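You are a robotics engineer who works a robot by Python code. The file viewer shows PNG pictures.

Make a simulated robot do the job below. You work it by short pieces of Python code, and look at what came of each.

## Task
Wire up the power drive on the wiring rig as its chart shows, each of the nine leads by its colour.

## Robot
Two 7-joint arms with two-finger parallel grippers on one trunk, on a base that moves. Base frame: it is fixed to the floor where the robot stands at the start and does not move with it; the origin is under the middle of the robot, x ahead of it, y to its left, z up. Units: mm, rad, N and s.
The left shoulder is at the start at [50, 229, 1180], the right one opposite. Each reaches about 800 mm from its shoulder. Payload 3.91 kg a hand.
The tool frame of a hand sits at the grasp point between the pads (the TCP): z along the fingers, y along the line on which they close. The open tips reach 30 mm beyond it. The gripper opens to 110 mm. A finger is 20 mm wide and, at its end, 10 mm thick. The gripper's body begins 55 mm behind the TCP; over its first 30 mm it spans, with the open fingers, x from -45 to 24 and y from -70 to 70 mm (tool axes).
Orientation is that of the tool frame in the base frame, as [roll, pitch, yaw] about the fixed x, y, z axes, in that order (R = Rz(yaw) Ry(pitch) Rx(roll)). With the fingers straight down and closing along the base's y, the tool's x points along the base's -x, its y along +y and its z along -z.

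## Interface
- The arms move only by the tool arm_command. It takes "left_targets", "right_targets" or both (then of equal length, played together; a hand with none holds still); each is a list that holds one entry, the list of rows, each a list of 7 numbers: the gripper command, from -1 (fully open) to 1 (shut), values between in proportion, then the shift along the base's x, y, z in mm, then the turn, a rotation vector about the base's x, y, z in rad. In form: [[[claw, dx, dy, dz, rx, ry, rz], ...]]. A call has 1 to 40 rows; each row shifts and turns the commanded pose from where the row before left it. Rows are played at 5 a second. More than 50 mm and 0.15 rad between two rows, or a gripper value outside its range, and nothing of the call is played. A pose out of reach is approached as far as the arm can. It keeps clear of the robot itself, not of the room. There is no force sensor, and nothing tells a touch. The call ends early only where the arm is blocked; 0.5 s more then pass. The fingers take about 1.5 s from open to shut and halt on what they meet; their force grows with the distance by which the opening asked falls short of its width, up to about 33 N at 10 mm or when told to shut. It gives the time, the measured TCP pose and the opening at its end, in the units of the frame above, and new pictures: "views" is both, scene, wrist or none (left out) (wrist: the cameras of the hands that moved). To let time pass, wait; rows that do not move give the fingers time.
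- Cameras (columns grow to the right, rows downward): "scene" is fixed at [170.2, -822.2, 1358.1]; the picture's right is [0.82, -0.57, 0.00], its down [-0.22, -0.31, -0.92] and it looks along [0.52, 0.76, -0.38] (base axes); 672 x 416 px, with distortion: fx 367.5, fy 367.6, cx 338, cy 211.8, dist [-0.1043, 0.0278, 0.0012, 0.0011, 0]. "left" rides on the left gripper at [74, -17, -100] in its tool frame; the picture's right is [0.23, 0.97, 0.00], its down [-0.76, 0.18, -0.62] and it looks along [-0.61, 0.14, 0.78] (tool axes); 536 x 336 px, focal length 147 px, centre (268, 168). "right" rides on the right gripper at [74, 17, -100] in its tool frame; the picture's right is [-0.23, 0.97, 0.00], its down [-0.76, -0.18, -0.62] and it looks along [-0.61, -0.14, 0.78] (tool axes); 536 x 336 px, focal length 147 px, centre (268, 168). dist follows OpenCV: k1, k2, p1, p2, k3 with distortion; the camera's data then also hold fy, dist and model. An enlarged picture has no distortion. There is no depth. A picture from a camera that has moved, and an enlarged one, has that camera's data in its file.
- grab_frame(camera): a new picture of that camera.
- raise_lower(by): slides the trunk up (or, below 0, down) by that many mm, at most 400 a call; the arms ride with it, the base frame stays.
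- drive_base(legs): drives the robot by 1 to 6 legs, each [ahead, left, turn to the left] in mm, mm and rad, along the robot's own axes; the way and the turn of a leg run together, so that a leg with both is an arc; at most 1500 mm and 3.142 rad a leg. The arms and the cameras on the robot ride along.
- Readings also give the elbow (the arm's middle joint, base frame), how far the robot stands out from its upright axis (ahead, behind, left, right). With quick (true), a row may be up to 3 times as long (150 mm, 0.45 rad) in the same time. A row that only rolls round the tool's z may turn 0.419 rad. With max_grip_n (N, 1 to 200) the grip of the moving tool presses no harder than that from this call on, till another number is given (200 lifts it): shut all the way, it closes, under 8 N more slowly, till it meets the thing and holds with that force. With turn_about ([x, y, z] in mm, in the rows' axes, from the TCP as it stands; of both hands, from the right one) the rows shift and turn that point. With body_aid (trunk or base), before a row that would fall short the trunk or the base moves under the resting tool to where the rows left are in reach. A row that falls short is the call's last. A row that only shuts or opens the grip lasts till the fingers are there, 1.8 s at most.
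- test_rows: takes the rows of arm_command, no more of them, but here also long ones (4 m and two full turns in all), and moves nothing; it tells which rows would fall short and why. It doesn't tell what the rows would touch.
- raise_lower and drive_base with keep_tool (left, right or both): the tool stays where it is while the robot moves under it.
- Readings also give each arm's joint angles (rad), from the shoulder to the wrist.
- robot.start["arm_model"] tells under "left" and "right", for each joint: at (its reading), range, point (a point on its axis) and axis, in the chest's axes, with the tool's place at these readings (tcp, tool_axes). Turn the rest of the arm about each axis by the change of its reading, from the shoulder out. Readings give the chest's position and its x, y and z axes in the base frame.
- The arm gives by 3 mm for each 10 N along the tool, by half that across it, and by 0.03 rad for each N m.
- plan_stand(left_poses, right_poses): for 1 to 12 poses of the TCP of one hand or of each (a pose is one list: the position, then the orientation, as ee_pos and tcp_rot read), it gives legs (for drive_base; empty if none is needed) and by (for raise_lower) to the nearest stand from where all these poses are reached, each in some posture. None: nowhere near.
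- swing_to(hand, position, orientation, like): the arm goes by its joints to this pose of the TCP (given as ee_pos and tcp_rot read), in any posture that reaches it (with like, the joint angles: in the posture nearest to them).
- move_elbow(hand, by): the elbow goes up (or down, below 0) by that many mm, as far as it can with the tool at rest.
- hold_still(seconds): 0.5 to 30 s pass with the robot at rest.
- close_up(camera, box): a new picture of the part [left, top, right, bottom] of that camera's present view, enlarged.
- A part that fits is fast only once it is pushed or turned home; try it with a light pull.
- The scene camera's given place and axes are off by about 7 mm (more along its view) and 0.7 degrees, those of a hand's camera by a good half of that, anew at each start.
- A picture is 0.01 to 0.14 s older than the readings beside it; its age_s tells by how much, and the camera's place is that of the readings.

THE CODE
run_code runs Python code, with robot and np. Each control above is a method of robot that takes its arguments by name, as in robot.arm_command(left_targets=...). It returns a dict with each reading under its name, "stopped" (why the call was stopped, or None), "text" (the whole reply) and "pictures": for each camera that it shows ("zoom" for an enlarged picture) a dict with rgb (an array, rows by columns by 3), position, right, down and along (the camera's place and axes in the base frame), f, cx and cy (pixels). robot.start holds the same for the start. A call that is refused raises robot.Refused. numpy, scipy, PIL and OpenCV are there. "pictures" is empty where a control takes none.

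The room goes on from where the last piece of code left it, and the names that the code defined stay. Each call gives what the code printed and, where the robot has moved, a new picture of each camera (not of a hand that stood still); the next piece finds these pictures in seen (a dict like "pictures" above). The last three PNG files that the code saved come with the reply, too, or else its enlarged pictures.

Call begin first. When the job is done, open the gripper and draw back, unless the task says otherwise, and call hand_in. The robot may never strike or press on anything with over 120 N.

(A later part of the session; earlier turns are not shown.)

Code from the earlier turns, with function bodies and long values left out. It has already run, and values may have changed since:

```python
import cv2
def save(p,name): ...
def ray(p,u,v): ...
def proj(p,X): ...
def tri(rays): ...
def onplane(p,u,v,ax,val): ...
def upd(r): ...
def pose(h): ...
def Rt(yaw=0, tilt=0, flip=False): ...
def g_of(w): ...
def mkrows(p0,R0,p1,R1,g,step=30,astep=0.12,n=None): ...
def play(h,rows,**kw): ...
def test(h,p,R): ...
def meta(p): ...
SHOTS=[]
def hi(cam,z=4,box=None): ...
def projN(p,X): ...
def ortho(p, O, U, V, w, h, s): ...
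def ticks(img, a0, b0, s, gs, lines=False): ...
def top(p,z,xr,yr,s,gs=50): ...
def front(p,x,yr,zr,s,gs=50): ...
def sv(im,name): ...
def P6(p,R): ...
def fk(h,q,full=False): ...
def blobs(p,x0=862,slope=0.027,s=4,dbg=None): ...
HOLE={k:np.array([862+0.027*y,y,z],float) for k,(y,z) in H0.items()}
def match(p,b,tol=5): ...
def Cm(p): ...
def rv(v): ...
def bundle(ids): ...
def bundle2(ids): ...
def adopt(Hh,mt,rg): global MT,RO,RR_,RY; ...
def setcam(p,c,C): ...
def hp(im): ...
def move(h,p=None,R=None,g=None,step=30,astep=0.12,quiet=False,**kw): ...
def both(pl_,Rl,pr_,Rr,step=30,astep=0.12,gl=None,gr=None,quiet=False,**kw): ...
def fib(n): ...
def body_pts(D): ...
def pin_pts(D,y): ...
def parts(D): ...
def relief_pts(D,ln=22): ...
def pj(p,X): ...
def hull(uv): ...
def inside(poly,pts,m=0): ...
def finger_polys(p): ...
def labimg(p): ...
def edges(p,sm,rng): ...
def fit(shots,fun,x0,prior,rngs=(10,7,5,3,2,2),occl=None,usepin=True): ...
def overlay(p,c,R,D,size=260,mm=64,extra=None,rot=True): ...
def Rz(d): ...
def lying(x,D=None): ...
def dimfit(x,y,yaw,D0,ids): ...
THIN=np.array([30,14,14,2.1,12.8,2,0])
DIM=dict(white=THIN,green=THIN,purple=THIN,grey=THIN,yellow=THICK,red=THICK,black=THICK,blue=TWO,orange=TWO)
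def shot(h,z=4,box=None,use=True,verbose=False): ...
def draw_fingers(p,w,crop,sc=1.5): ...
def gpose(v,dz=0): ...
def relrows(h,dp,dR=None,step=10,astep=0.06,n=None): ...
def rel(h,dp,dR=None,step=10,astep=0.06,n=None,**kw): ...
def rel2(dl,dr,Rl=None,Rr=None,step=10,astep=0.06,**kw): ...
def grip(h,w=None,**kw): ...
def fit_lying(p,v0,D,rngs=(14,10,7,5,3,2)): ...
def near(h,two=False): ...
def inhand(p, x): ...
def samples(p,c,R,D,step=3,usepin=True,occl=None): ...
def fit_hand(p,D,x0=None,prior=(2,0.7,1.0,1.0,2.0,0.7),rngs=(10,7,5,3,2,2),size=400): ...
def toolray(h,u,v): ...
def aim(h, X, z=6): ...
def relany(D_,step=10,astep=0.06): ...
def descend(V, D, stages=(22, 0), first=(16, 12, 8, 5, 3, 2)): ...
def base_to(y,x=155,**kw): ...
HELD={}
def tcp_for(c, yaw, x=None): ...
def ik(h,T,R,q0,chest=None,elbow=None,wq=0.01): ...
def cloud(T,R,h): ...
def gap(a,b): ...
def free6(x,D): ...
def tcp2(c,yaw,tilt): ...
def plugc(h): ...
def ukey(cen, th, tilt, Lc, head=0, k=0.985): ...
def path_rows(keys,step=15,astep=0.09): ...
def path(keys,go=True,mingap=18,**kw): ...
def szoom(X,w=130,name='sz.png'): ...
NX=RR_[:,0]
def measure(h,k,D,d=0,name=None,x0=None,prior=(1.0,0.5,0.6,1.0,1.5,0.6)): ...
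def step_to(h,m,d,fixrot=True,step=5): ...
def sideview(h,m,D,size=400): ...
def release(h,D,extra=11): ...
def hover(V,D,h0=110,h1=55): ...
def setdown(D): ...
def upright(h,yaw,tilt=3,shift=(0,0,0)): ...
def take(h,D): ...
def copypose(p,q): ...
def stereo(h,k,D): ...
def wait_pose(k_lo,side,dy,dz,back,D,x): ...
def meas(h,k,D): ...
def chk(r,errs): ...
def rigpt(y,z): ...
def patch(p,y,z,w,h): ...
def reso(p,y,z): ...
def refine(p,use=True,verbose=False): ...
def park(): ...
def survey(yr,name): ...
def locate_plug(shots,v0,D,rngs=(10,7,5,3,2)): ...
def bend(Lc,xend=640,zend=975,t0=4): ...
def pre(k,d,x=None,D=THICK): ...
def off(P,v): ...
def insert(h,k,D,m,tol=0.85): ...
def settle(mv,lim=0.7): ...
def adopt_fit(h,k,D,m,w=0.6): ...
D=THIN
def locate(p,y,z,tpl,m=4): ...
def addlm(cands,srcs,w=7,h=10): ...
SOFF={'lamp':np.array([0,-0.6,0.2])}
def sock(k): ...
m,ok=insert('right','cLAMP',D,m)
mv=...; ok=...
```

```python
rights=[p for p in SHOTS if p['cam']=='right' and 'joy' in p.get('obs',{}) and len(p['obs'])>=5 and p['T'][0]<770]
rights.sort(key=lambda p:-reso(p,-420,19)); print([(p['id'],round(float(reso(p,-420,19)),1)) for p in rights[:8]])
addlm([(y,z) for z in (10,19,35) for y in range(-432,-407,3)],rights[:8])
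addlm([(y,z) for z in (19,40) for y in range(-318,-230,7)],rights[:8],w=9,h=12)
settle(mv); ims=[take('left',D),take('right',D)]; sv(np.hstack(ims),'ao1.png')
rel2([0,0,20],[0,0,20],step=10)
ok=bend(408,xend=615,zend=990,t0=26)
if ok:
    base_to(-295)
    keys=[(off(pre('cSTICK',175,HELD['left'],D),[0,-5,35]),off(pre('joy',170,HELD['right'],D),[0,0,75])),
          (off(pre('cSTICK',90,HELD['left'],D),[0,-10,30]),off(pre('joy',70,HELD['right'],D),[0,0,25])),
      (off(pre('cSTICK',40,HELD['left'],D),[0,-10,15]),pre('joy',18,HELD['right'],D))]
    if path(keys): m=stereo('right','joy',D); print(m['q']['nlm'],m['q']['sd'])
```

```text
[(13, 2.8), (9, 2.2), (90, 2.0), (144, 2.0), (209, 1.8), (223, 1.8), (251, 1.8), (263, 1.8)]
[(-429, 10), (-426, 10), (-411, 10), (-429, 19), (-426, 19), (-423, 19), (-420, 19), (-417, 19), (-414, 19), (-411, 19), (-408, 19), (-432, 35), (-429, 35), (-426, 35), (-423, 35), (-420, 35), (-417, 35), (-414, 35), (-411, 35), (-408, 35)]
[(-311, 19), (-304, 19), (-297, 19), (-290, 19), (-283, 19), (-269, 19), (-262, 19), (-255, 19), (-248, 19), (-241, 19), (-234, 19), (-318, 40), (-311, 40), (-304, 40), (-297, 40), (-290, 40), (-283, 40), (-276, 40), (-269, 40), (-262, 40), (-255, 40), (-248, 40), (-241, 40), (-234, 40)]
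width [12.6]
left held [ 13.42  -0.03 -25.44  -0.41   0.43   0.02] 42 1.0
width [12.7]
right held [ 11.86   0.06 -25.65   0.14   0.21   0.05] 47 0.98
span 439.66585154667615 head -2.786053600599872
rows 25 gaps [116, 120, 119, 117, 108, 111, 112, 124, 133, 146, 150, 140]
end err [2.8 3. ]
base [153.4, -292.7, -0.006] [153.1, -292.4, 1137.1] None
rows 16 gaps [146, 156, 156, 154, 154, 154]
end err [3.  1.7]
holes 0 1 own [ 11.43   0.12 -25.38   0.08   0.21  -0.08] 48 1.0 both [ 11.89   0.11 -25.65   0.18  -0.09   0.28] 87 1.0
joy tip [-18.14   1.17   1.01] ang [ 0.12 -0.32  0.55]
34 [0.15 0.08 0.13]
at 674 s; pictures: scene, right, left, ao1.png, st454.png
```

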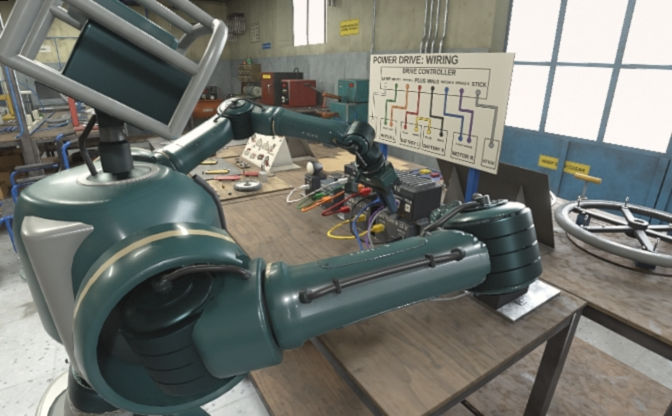

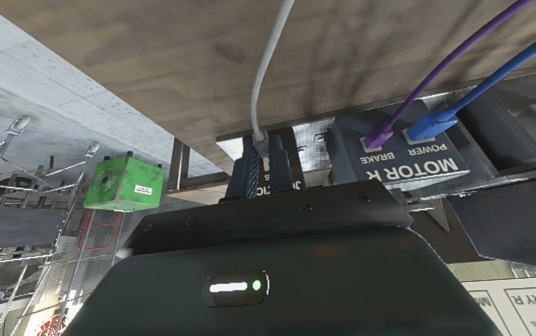

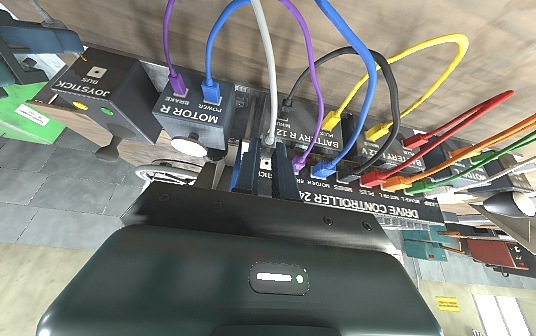

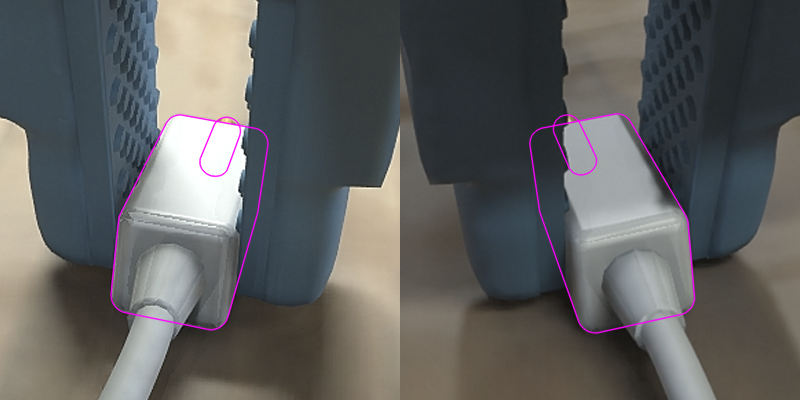

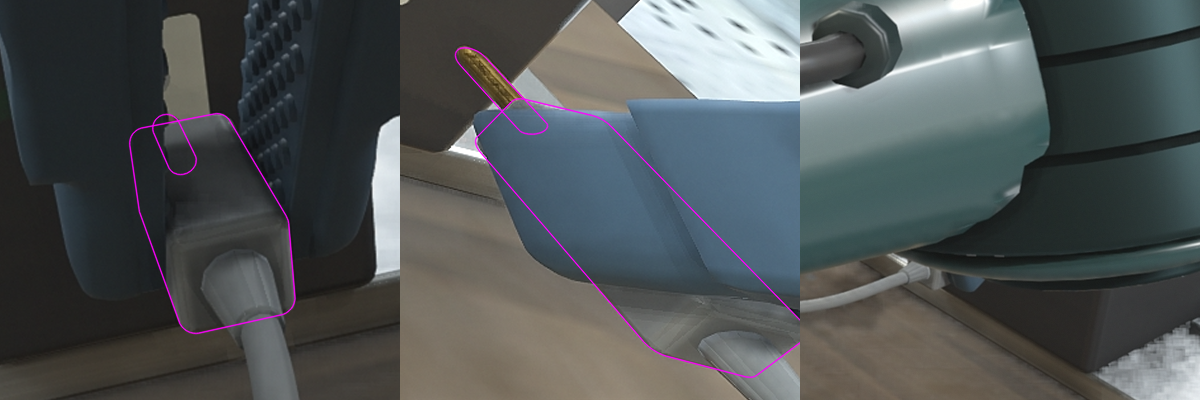

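```python
SOFF['joy']=np.array([0,0.25,0.2])
m=adopt_fit('right','joy',D,m,0.7)
m,ok=insert('right','joy',D,m)
if ok:
    release('right',D); move('right',[730,-410,1060],Rt(18,30),step=20)
    move('left',*pre('cSTICK',18,HELD['left'],D),step=10)
    m=stereo('left','cSTICK',D); print(m['q']['nlm'],m['q']['sd'])
else: m=stereo('right','joy',D)
```

```text
joy holes 0 sd 0.12 own fit [-0.25  0.08 -0.24] 1.0  | tip [-4.06 -0.81  1.41] ang [ 0.19 -0.02 -0.28]
  joy holes 0 sd 0.11 own fit [-0.28  0.1  -0.24] 1.0  | tip [-3.    1.08  0.38] ang [ 0.18  0.01 -0.25]
  joy holes 0 sd 0.11 own fit [-0.29  0.11 -0.31] 1.0  | tip [-2.56 -0.29  0.47] ang [ 0.18 -0.06 -0.26]
  joy holes 0 sd 0.10 own fit [-0.29  0.1  -0.22] 1.0  | tip [4.45 0.13 0.09] ang [ 0.22  0.4  -0.18]
  joy holes 0 sd 0.10 own fit [-0.35  0.14 -0.16] 1.0  | tip [12.6   0.12 -0.03] ang [ 0.09  0.87 -0.21]
  joy holes 0 sd 0.10 own fit [-0.3   0.11 -0.24] 1.0  | tip [12.62  0.13 -0.04] ang [ 0.06  1.01 -0.14]
  joy holes 0 sd 0.10 own fit [-0.29  0.1  -0.25] 1.0  | tip [12.61  0.1   0.08] ang [ 0.25 -0.15 -0.2 ]
seated at 12.62, after pull 12.61 HOLDS
width [24.9]
right at [ 729.4 -410.7 1060.8] err [-0.6 -0.7  0.8] rot [-0.07 -0.35  0.44] w 24.9 elbow [450.0, -675.4, 1239.7]
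left at [ 787.8 -165.1 1032. ] err [ 0.63 -1.61 -1.4 ] rot [0.38 0.19 0.02] w 12.6 elbow [480.2, 45.1, 1231.2]
holes 0 1 own [ 13.06  -0.11 -25.01  -0.05   0.5   -0.13] 42 0.95 both [ 13.26  -0.13 -25.25   0.25  -0.07  -0.41] 77 0.9
cSTICK tip [-18.23  -2.02  -1.51] ang [ 0.57  0.07 -0.34]
84 [0.04 0.04 0.04]
at 686 s; pictures: scene, right, left, ins468.png, st472.png
```

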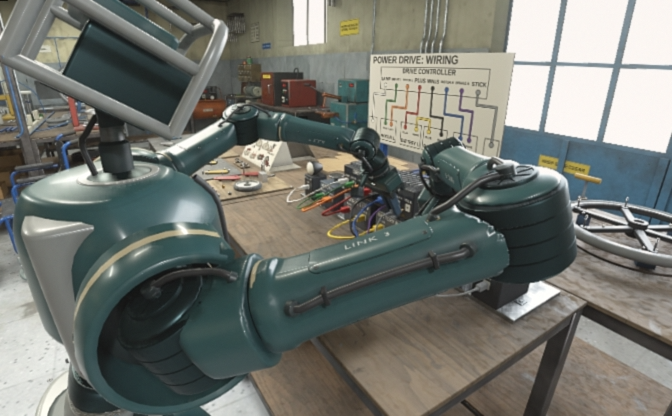

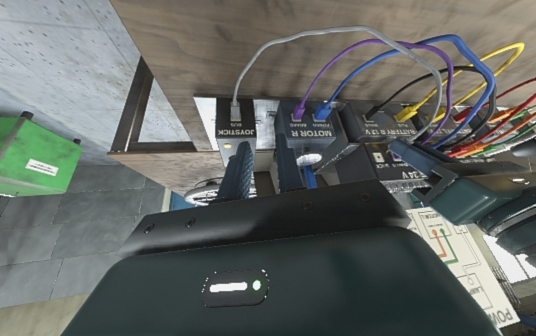

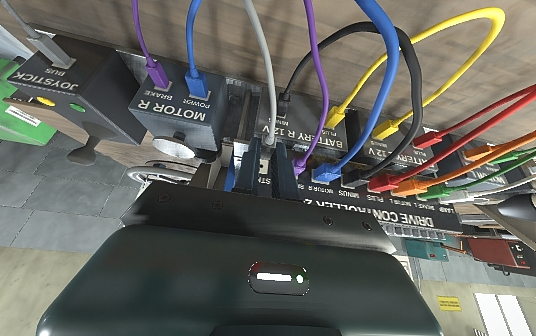

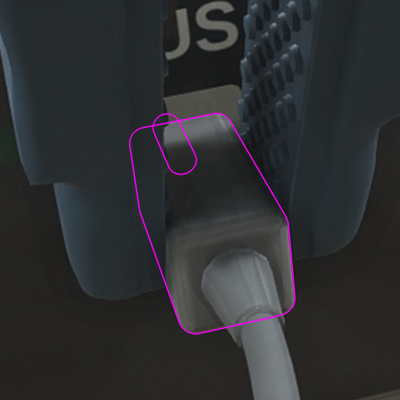

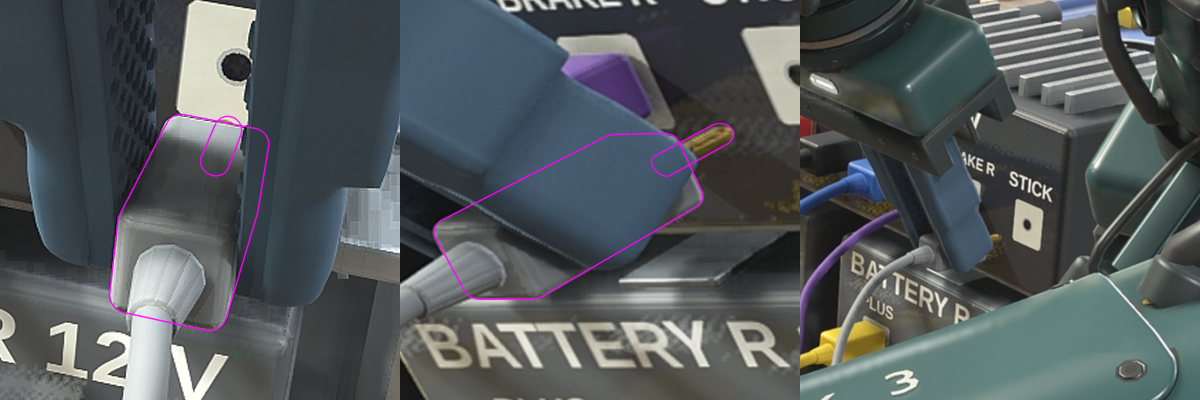

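```python
m=adopt_fit('left','cSTICK',D,m,0.6)
m,ok=insert('left','cSTICK',D,m)
if ok:
    release('left',D,9); move('left',[700,-90,1120],Rt(-10,25),step=20)
    q=shot('right',4,[134,0,536,196],verbose=True); sv(q['rgb'][::-1,::-1].copy(),'ap1.png')
    park()
```

```text
cSTICK holes 0 sd 0.05 own fit [-0.09 -0.07  0.19] 0.98  | tip [-3.51 -0.17  1.98] ang [ 0.17 -0.16 -0.26]
  cSTICK holes 0 sd 0.05 own fit [-0.08 -0.08  0.18] 1.0  | tip [-2.82  0.68  0.83] ang [ 0.16 -0.14 -0.23]
  cSTICK holes 0 sd 0.05 own fit [-0.1  -0.06  0.27] 1.0  | tip [-2.82  0.77  0.81] ang [ 0.17 -0.15 -0.23]
  cSTICK holes 0 sd 0.05 own fit [-0.1  -0.08  0.23] 1.0  | tip [-1.9  -0.63 -0.1 ] ang [ 0.17 -0.14 -0.23]
  cSTICK holes 0 sd 0.05 own fit [-0.02 -0.22 -0.18] 0.96  | tip [ 4.15 -0.42  0.73] ang [ 0.04  0.01 -0.19]
  cSTICK holes 0 sd 0.05 own fit [-0.08 -0.11  0.24] 1.0  | tip [12.49 -0.38  0.64] ang [-0.    0.4  -0.21]
  cSTICK holes 0 sd 0.04 own fit [-0.09 -0.1   0.26] 1.0  | tip [12.5  -0.38  0.63] ang [-0.    0.44 -0.27]
  cSTICK holes 0 sd 0.04 own fit [-0.05 -0.13  0.26] 1.0  | tip [12.48 -0.35  0.75] ang [-0.2  -0.89 -0.19]
seated at 12.50, after pull 12.48 HOLDS
width [22.7]
left at [ 697.8  -90.4 1120. ] err [-2.2 -0.4  0. ] rot [ 0.19 -0.3   0.28] w 22.7 elbow [406.1, 136.3, 1258.2]
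right holes 0 labels 80 med res 0.26 sd [0.16 0.08 0.13]
rows 8 gaps [218, 218, 246, 284]
end err [4.7 2.7]
at 701 s; pictures: scene, right, left, ins488.png, ap1.png
```

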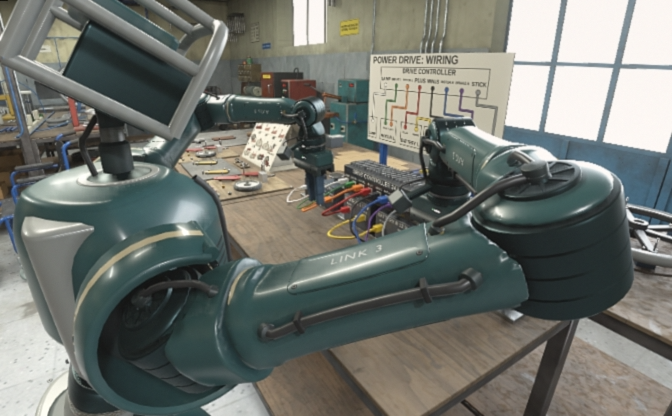

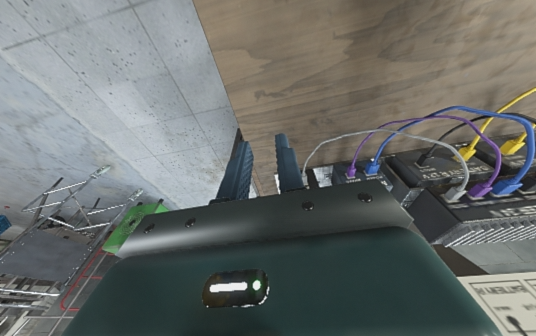

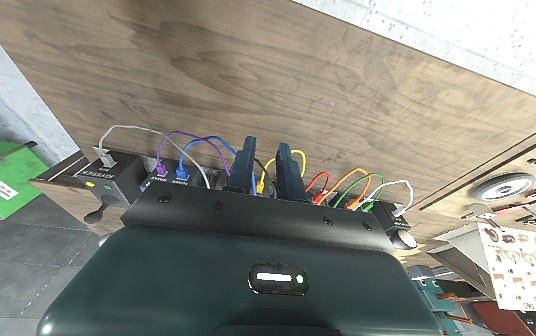

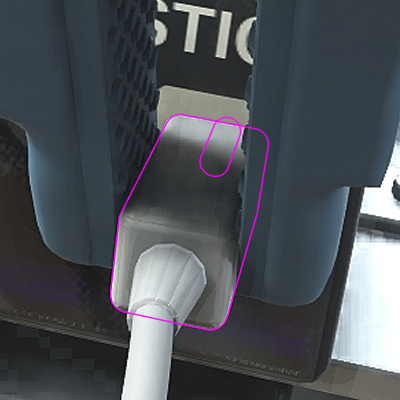

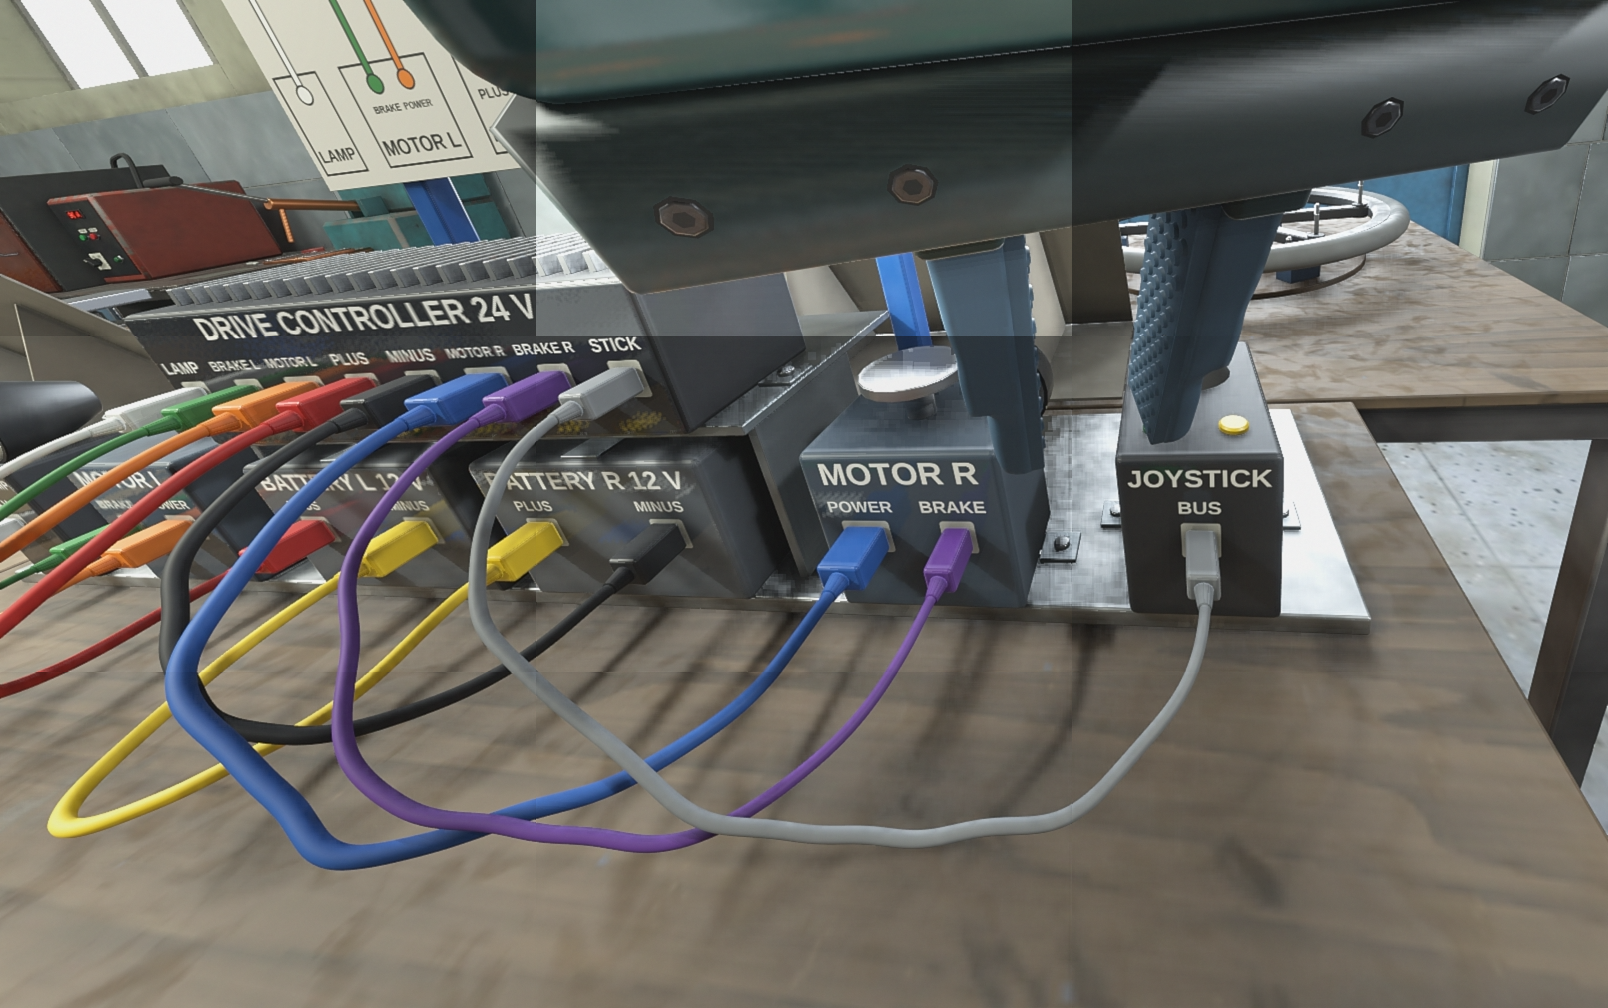

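```python
base_to(-10)
views=[]
for (a,Ra,b,Rb) in [([745,260,1105],Rt(-10,15),[735,-290,1105],Rt(10,15)),([740,150,1130],Rt(0,15),[730,-180,1130],Rt(0,15))]:
    if path([((np.array(a,float),Ra),(np.array(b,float),Rb))],step=25):
        views+=[shot('left',6,[0,56,536,224],verbose=True),shot('right',6,[0,56,536,224],verbose=True)]
WIRES={'white':('cLAMP','lamp'),'green':('cBL','mlB'),'orange':('cML','mlP'),'red':('cPLUS','blP'),'yellow':('blM','brP'),'black':('cMINUS','brM'),'blue':('cMR','mrP'),'purple':('cBR','mrB'),'grey':('cSTICK','joy')}
ims=[]
for col,ks in WIRES.items():
    for k in ks:
        D_=DIM[col]; c0=sock(k)-NX*15; vs=[]
        for p in views:
            p['grips']=[(p['T'],p['Rf'],p['w'])]; u=proj(p,c0)
            if not(40<u[0]<p['rgb'].shape[1]-40 and 40<u[1]<p['rgb'].shape[0]-40): continue
            Q=(c0-p['position'])@Cm(p); 
            if 168+147.4*Q[1]/Q[2]>178+ (0.14 if p['cam']=='left' else -0.14)*(147.4*Q[0]/Q[2]): continue
            if any(inside(pl,[u],35)[0] for pl,s in finger_polys(p)): continue
            vs.append(p)
        vs.sort(key=lambda p:np.linalg.norm(p['position']-c0)); vs=vs[:3]
        if not vs: print(col,k,'no view'); ims.append(np.zeros((240,240,3),np.uint8)); continue
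        x,info=fit(vs,lambda x:(c0+RR_@x,RR_,D_),[0,0,0],[3,0.3,0.3],rngs=(8,5,3,2,2),usepin=False)
        print(col,k,len(vs),'gap %.2f'%-x[0],'side',x[1:],info['good'])
        im=overlay(vs[0],c0,RR_,np.r_[D_[:4],0.01,0.005,0],240,60); cv2.putText(im,col+' '+k,(4,14),0,0.5,(0,255,255),1); ims.append(im)
sv(np.vstack([np.hstack(ims[i:i+6]) for i in (0,6,12)]),'aq1.png')
```

```text
base [155.0, -10.9, -0.008] [154.9, -9.8, 1136.1] None
rows 7 gaps [357, 433]
end err [4.3 1.4]
left holes 0 labels 70 med res 0.39 sd [0.06 0.04 0.07]
right holes 0 labels 95 med res 0.24 sd [0.07 0.06 0.07]
rows 5 gaps [323, 214]
end err [1.5 1.6]
left holes 0 labels 83 med res 0.37 sd [0.08 0.04 0.06]
right holes 0 labels 108 med res 0.26 sd [0.08 0.04 0.06]
white cLAMP 3 gap 0.09 side [-0.27  0.36] 0.96
white lamp 2 gap -0.10 side [-0.48  0.17] 0.98
green cBL 3 gap 0.08 side [-0.29  0.24] 0.95
green mlB 3 gap -3.11 side [-0.73  0.48] 0.77
orange cML 3 gap 0.07 side [-0.    0.12] 1.0
orange mlP 3 gap 0.28 side [-0.83  0.22] 0.96
red cPLUS 3 gap 0.11 side [-0.27  0.02] 0.98
red blP 3 gap 0.07 side [-0.61  0.4 ] 0.94
yellow blM 3 gap 0.44 side [-0.19  0.44] 0.91
yellow brP 3 gap 0.06 side [-0.32  0.14] 0.94
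black cMINUS 3 gap 0.32 side [-0.07 -0.01] 0.95
black brM 3 gap 0.18 side [0.04 0.31] 0.84
blue cMR 3 gap 0.10 side [-0.14  0.07] 0.97
blue mrP 3 gap 0.16 side [-0.01  0.25] 0.94
purple cBR 3 gap 0.10 side [0.06 0.12] 0.95
purple mrB 2 gap 0.09 side [0.01 0.21] 0.99
grey cSTICK 3 gap 0.02 side [-0.18  0.24] 0.9
grey joy 2 gap -3.38 side [0.2 0.1] 0.83
at 708 s; pictures: scene, right, left, aq1.png
```

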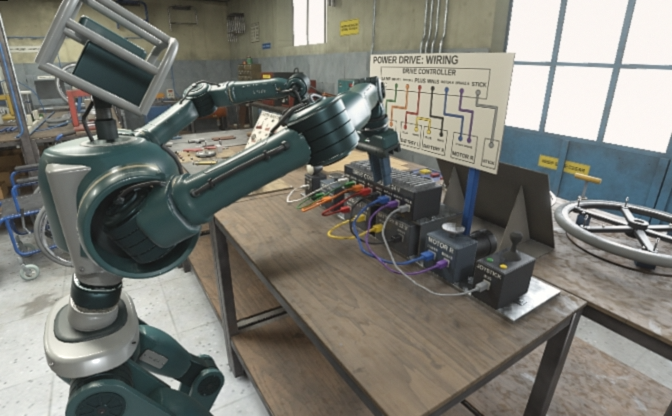

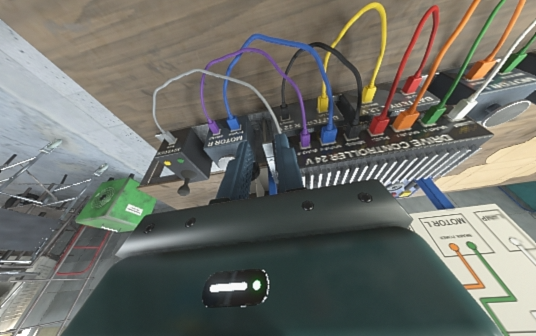

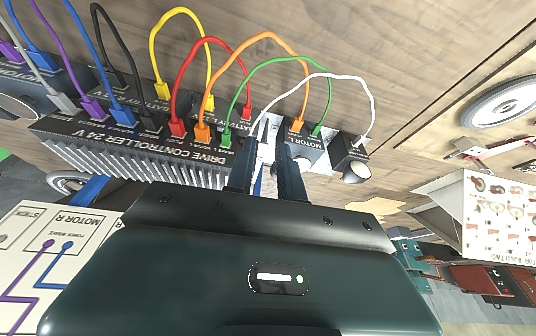

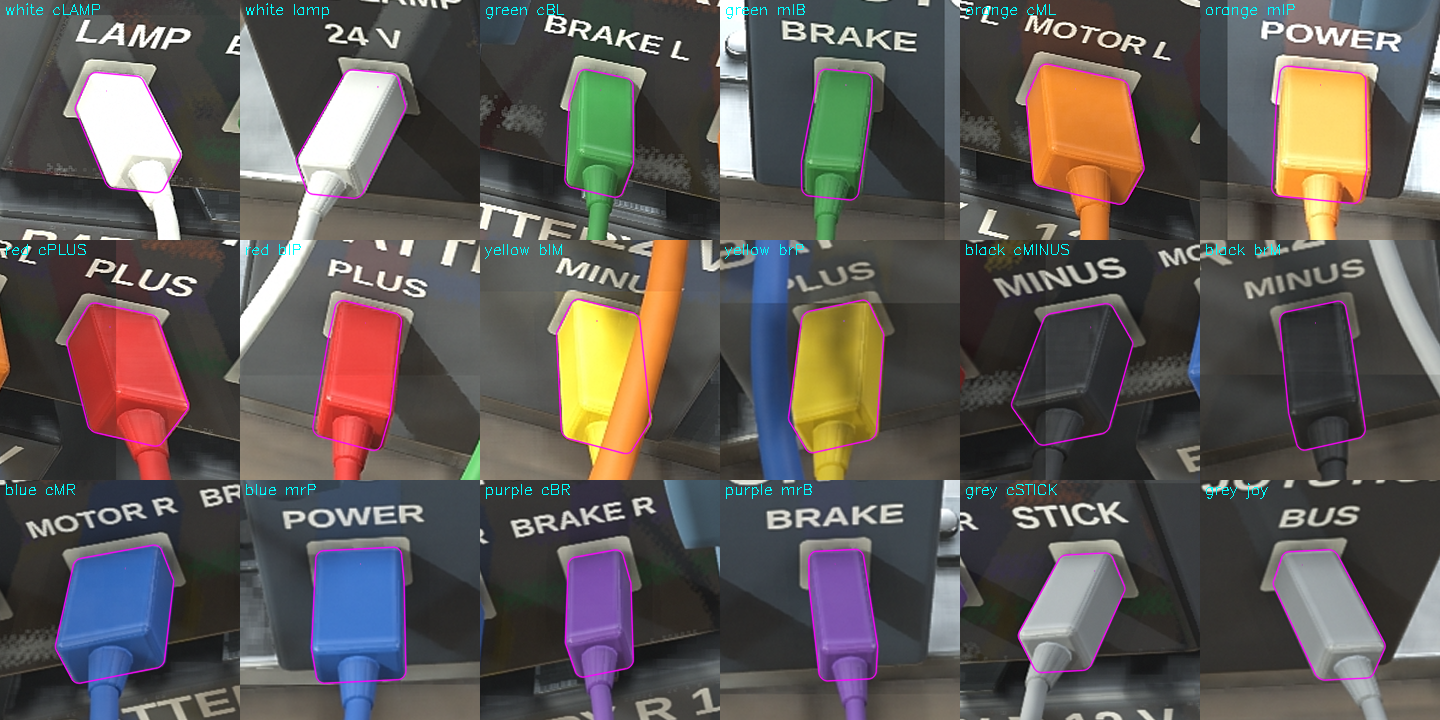

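```python
for k in ('mlB','joy'):
    c0=sock(k)-NX*15; vs=sorted(views,key=lambda p:np.linalg.norm(p['position']-c0))[:2]
    x,info=fit(vs,lambda x:(c0+RR_@x,RR_,THIN),[0,0,0],[3,0.3,0.3],rngs=(3,2,2),usepin=False); print(k,'gap %.2f'%-x[0],info['good'])
park()
grip(['left','right'],110)
path([((np.array([560,210,1120.]),Rt(0,10)),(np.array([560,-230,1120.]),Rt(0,10)))],step=25)
r=upd(robot.drive_base(legs=[[-150,0,0]])); print(r['stopped'],r['robot x, y, heading'])
r=upd(robot.hold_still(seconds=8))
save(robot.close_up(camera='scene',box=[362,45,522,178])['pictures']['zoom'],'ar1.png')
p=hi('scene',4,[275,150,560,320]); sv(p['rgb'],'ar2.png'); print(r['left_width'],r['right_width'],r['left_ee_pos'],r['right_ee_pos'])
```

```text
mlB gap 0.04 0.91
joy gap 0.04 0.99
rows 7 gaps [216, 216, 250, 284]
end err [1.9 1.4]
width [110.2, 109.8]
rows 3 gaps [303, 324]
end err [2.  1.5]
None [8.0, -6.9, -0.003]
110.2 109.8 [410.0, 211.5, 1121.4] [408.9, -231.1, 1119.9]
at 722 s; pictures: scene, right, left, ar1.png, ar2.png
```

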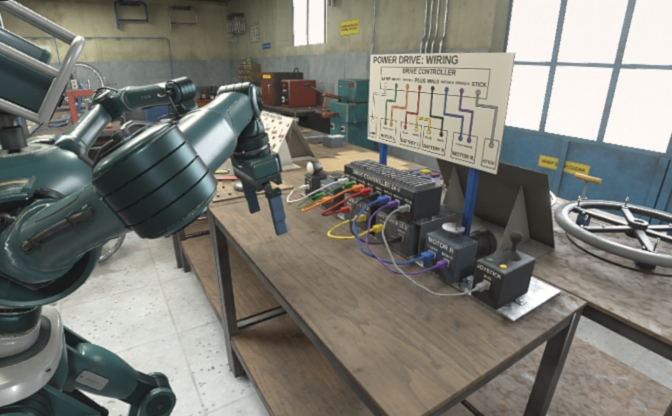

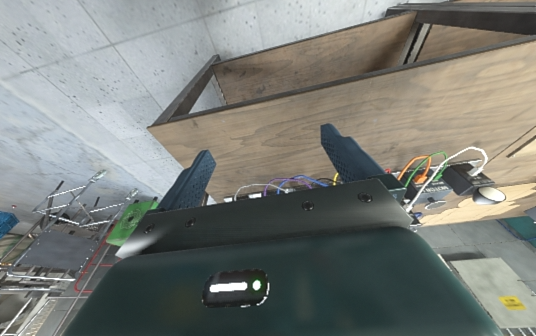

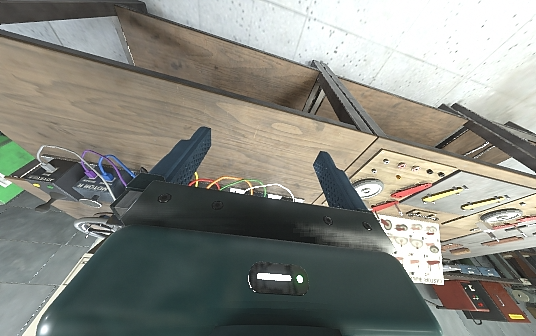

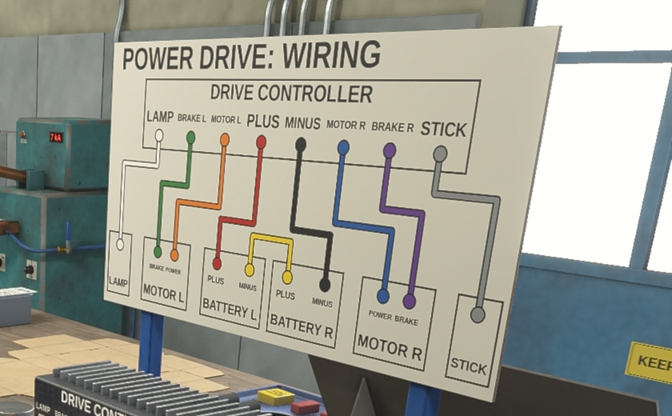

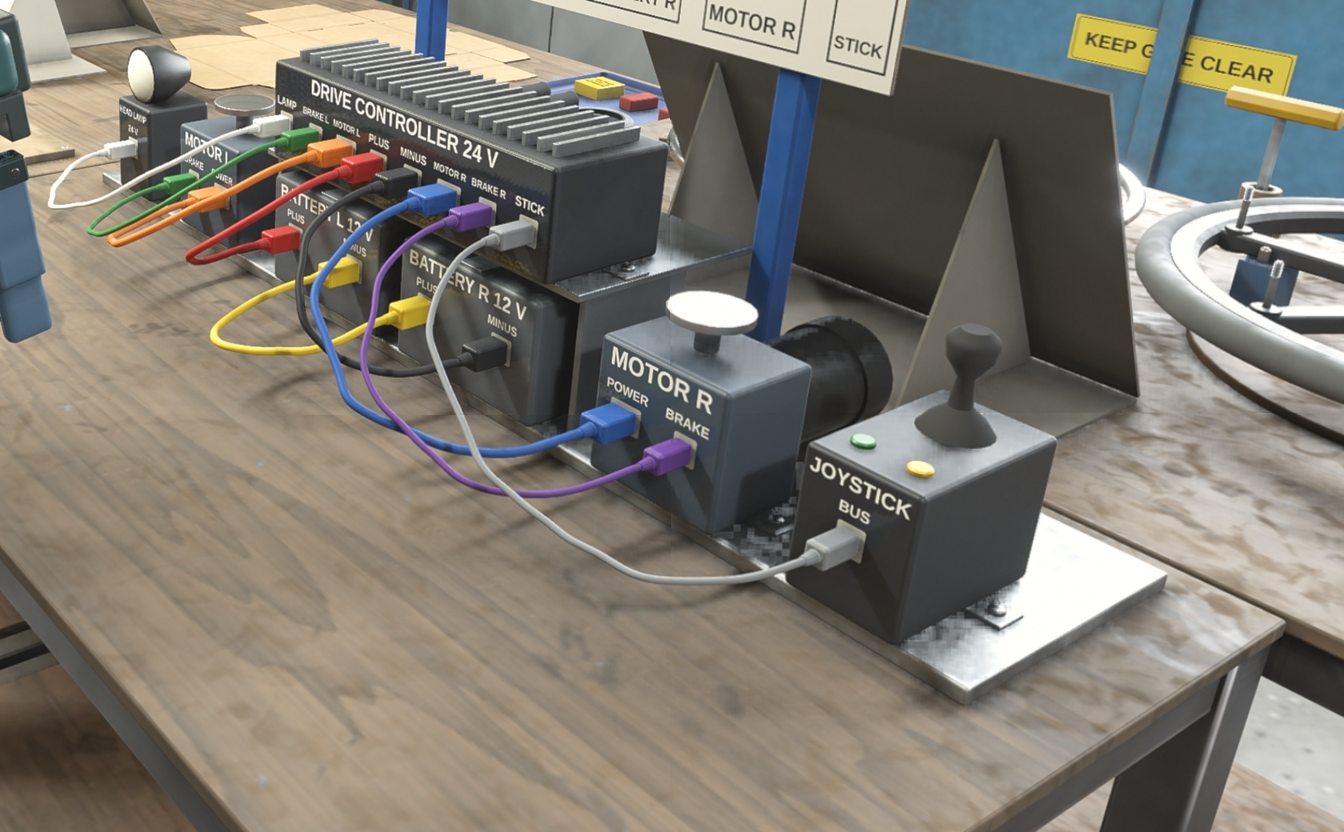

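Request:
hand_in()

```text
Handed in.
```

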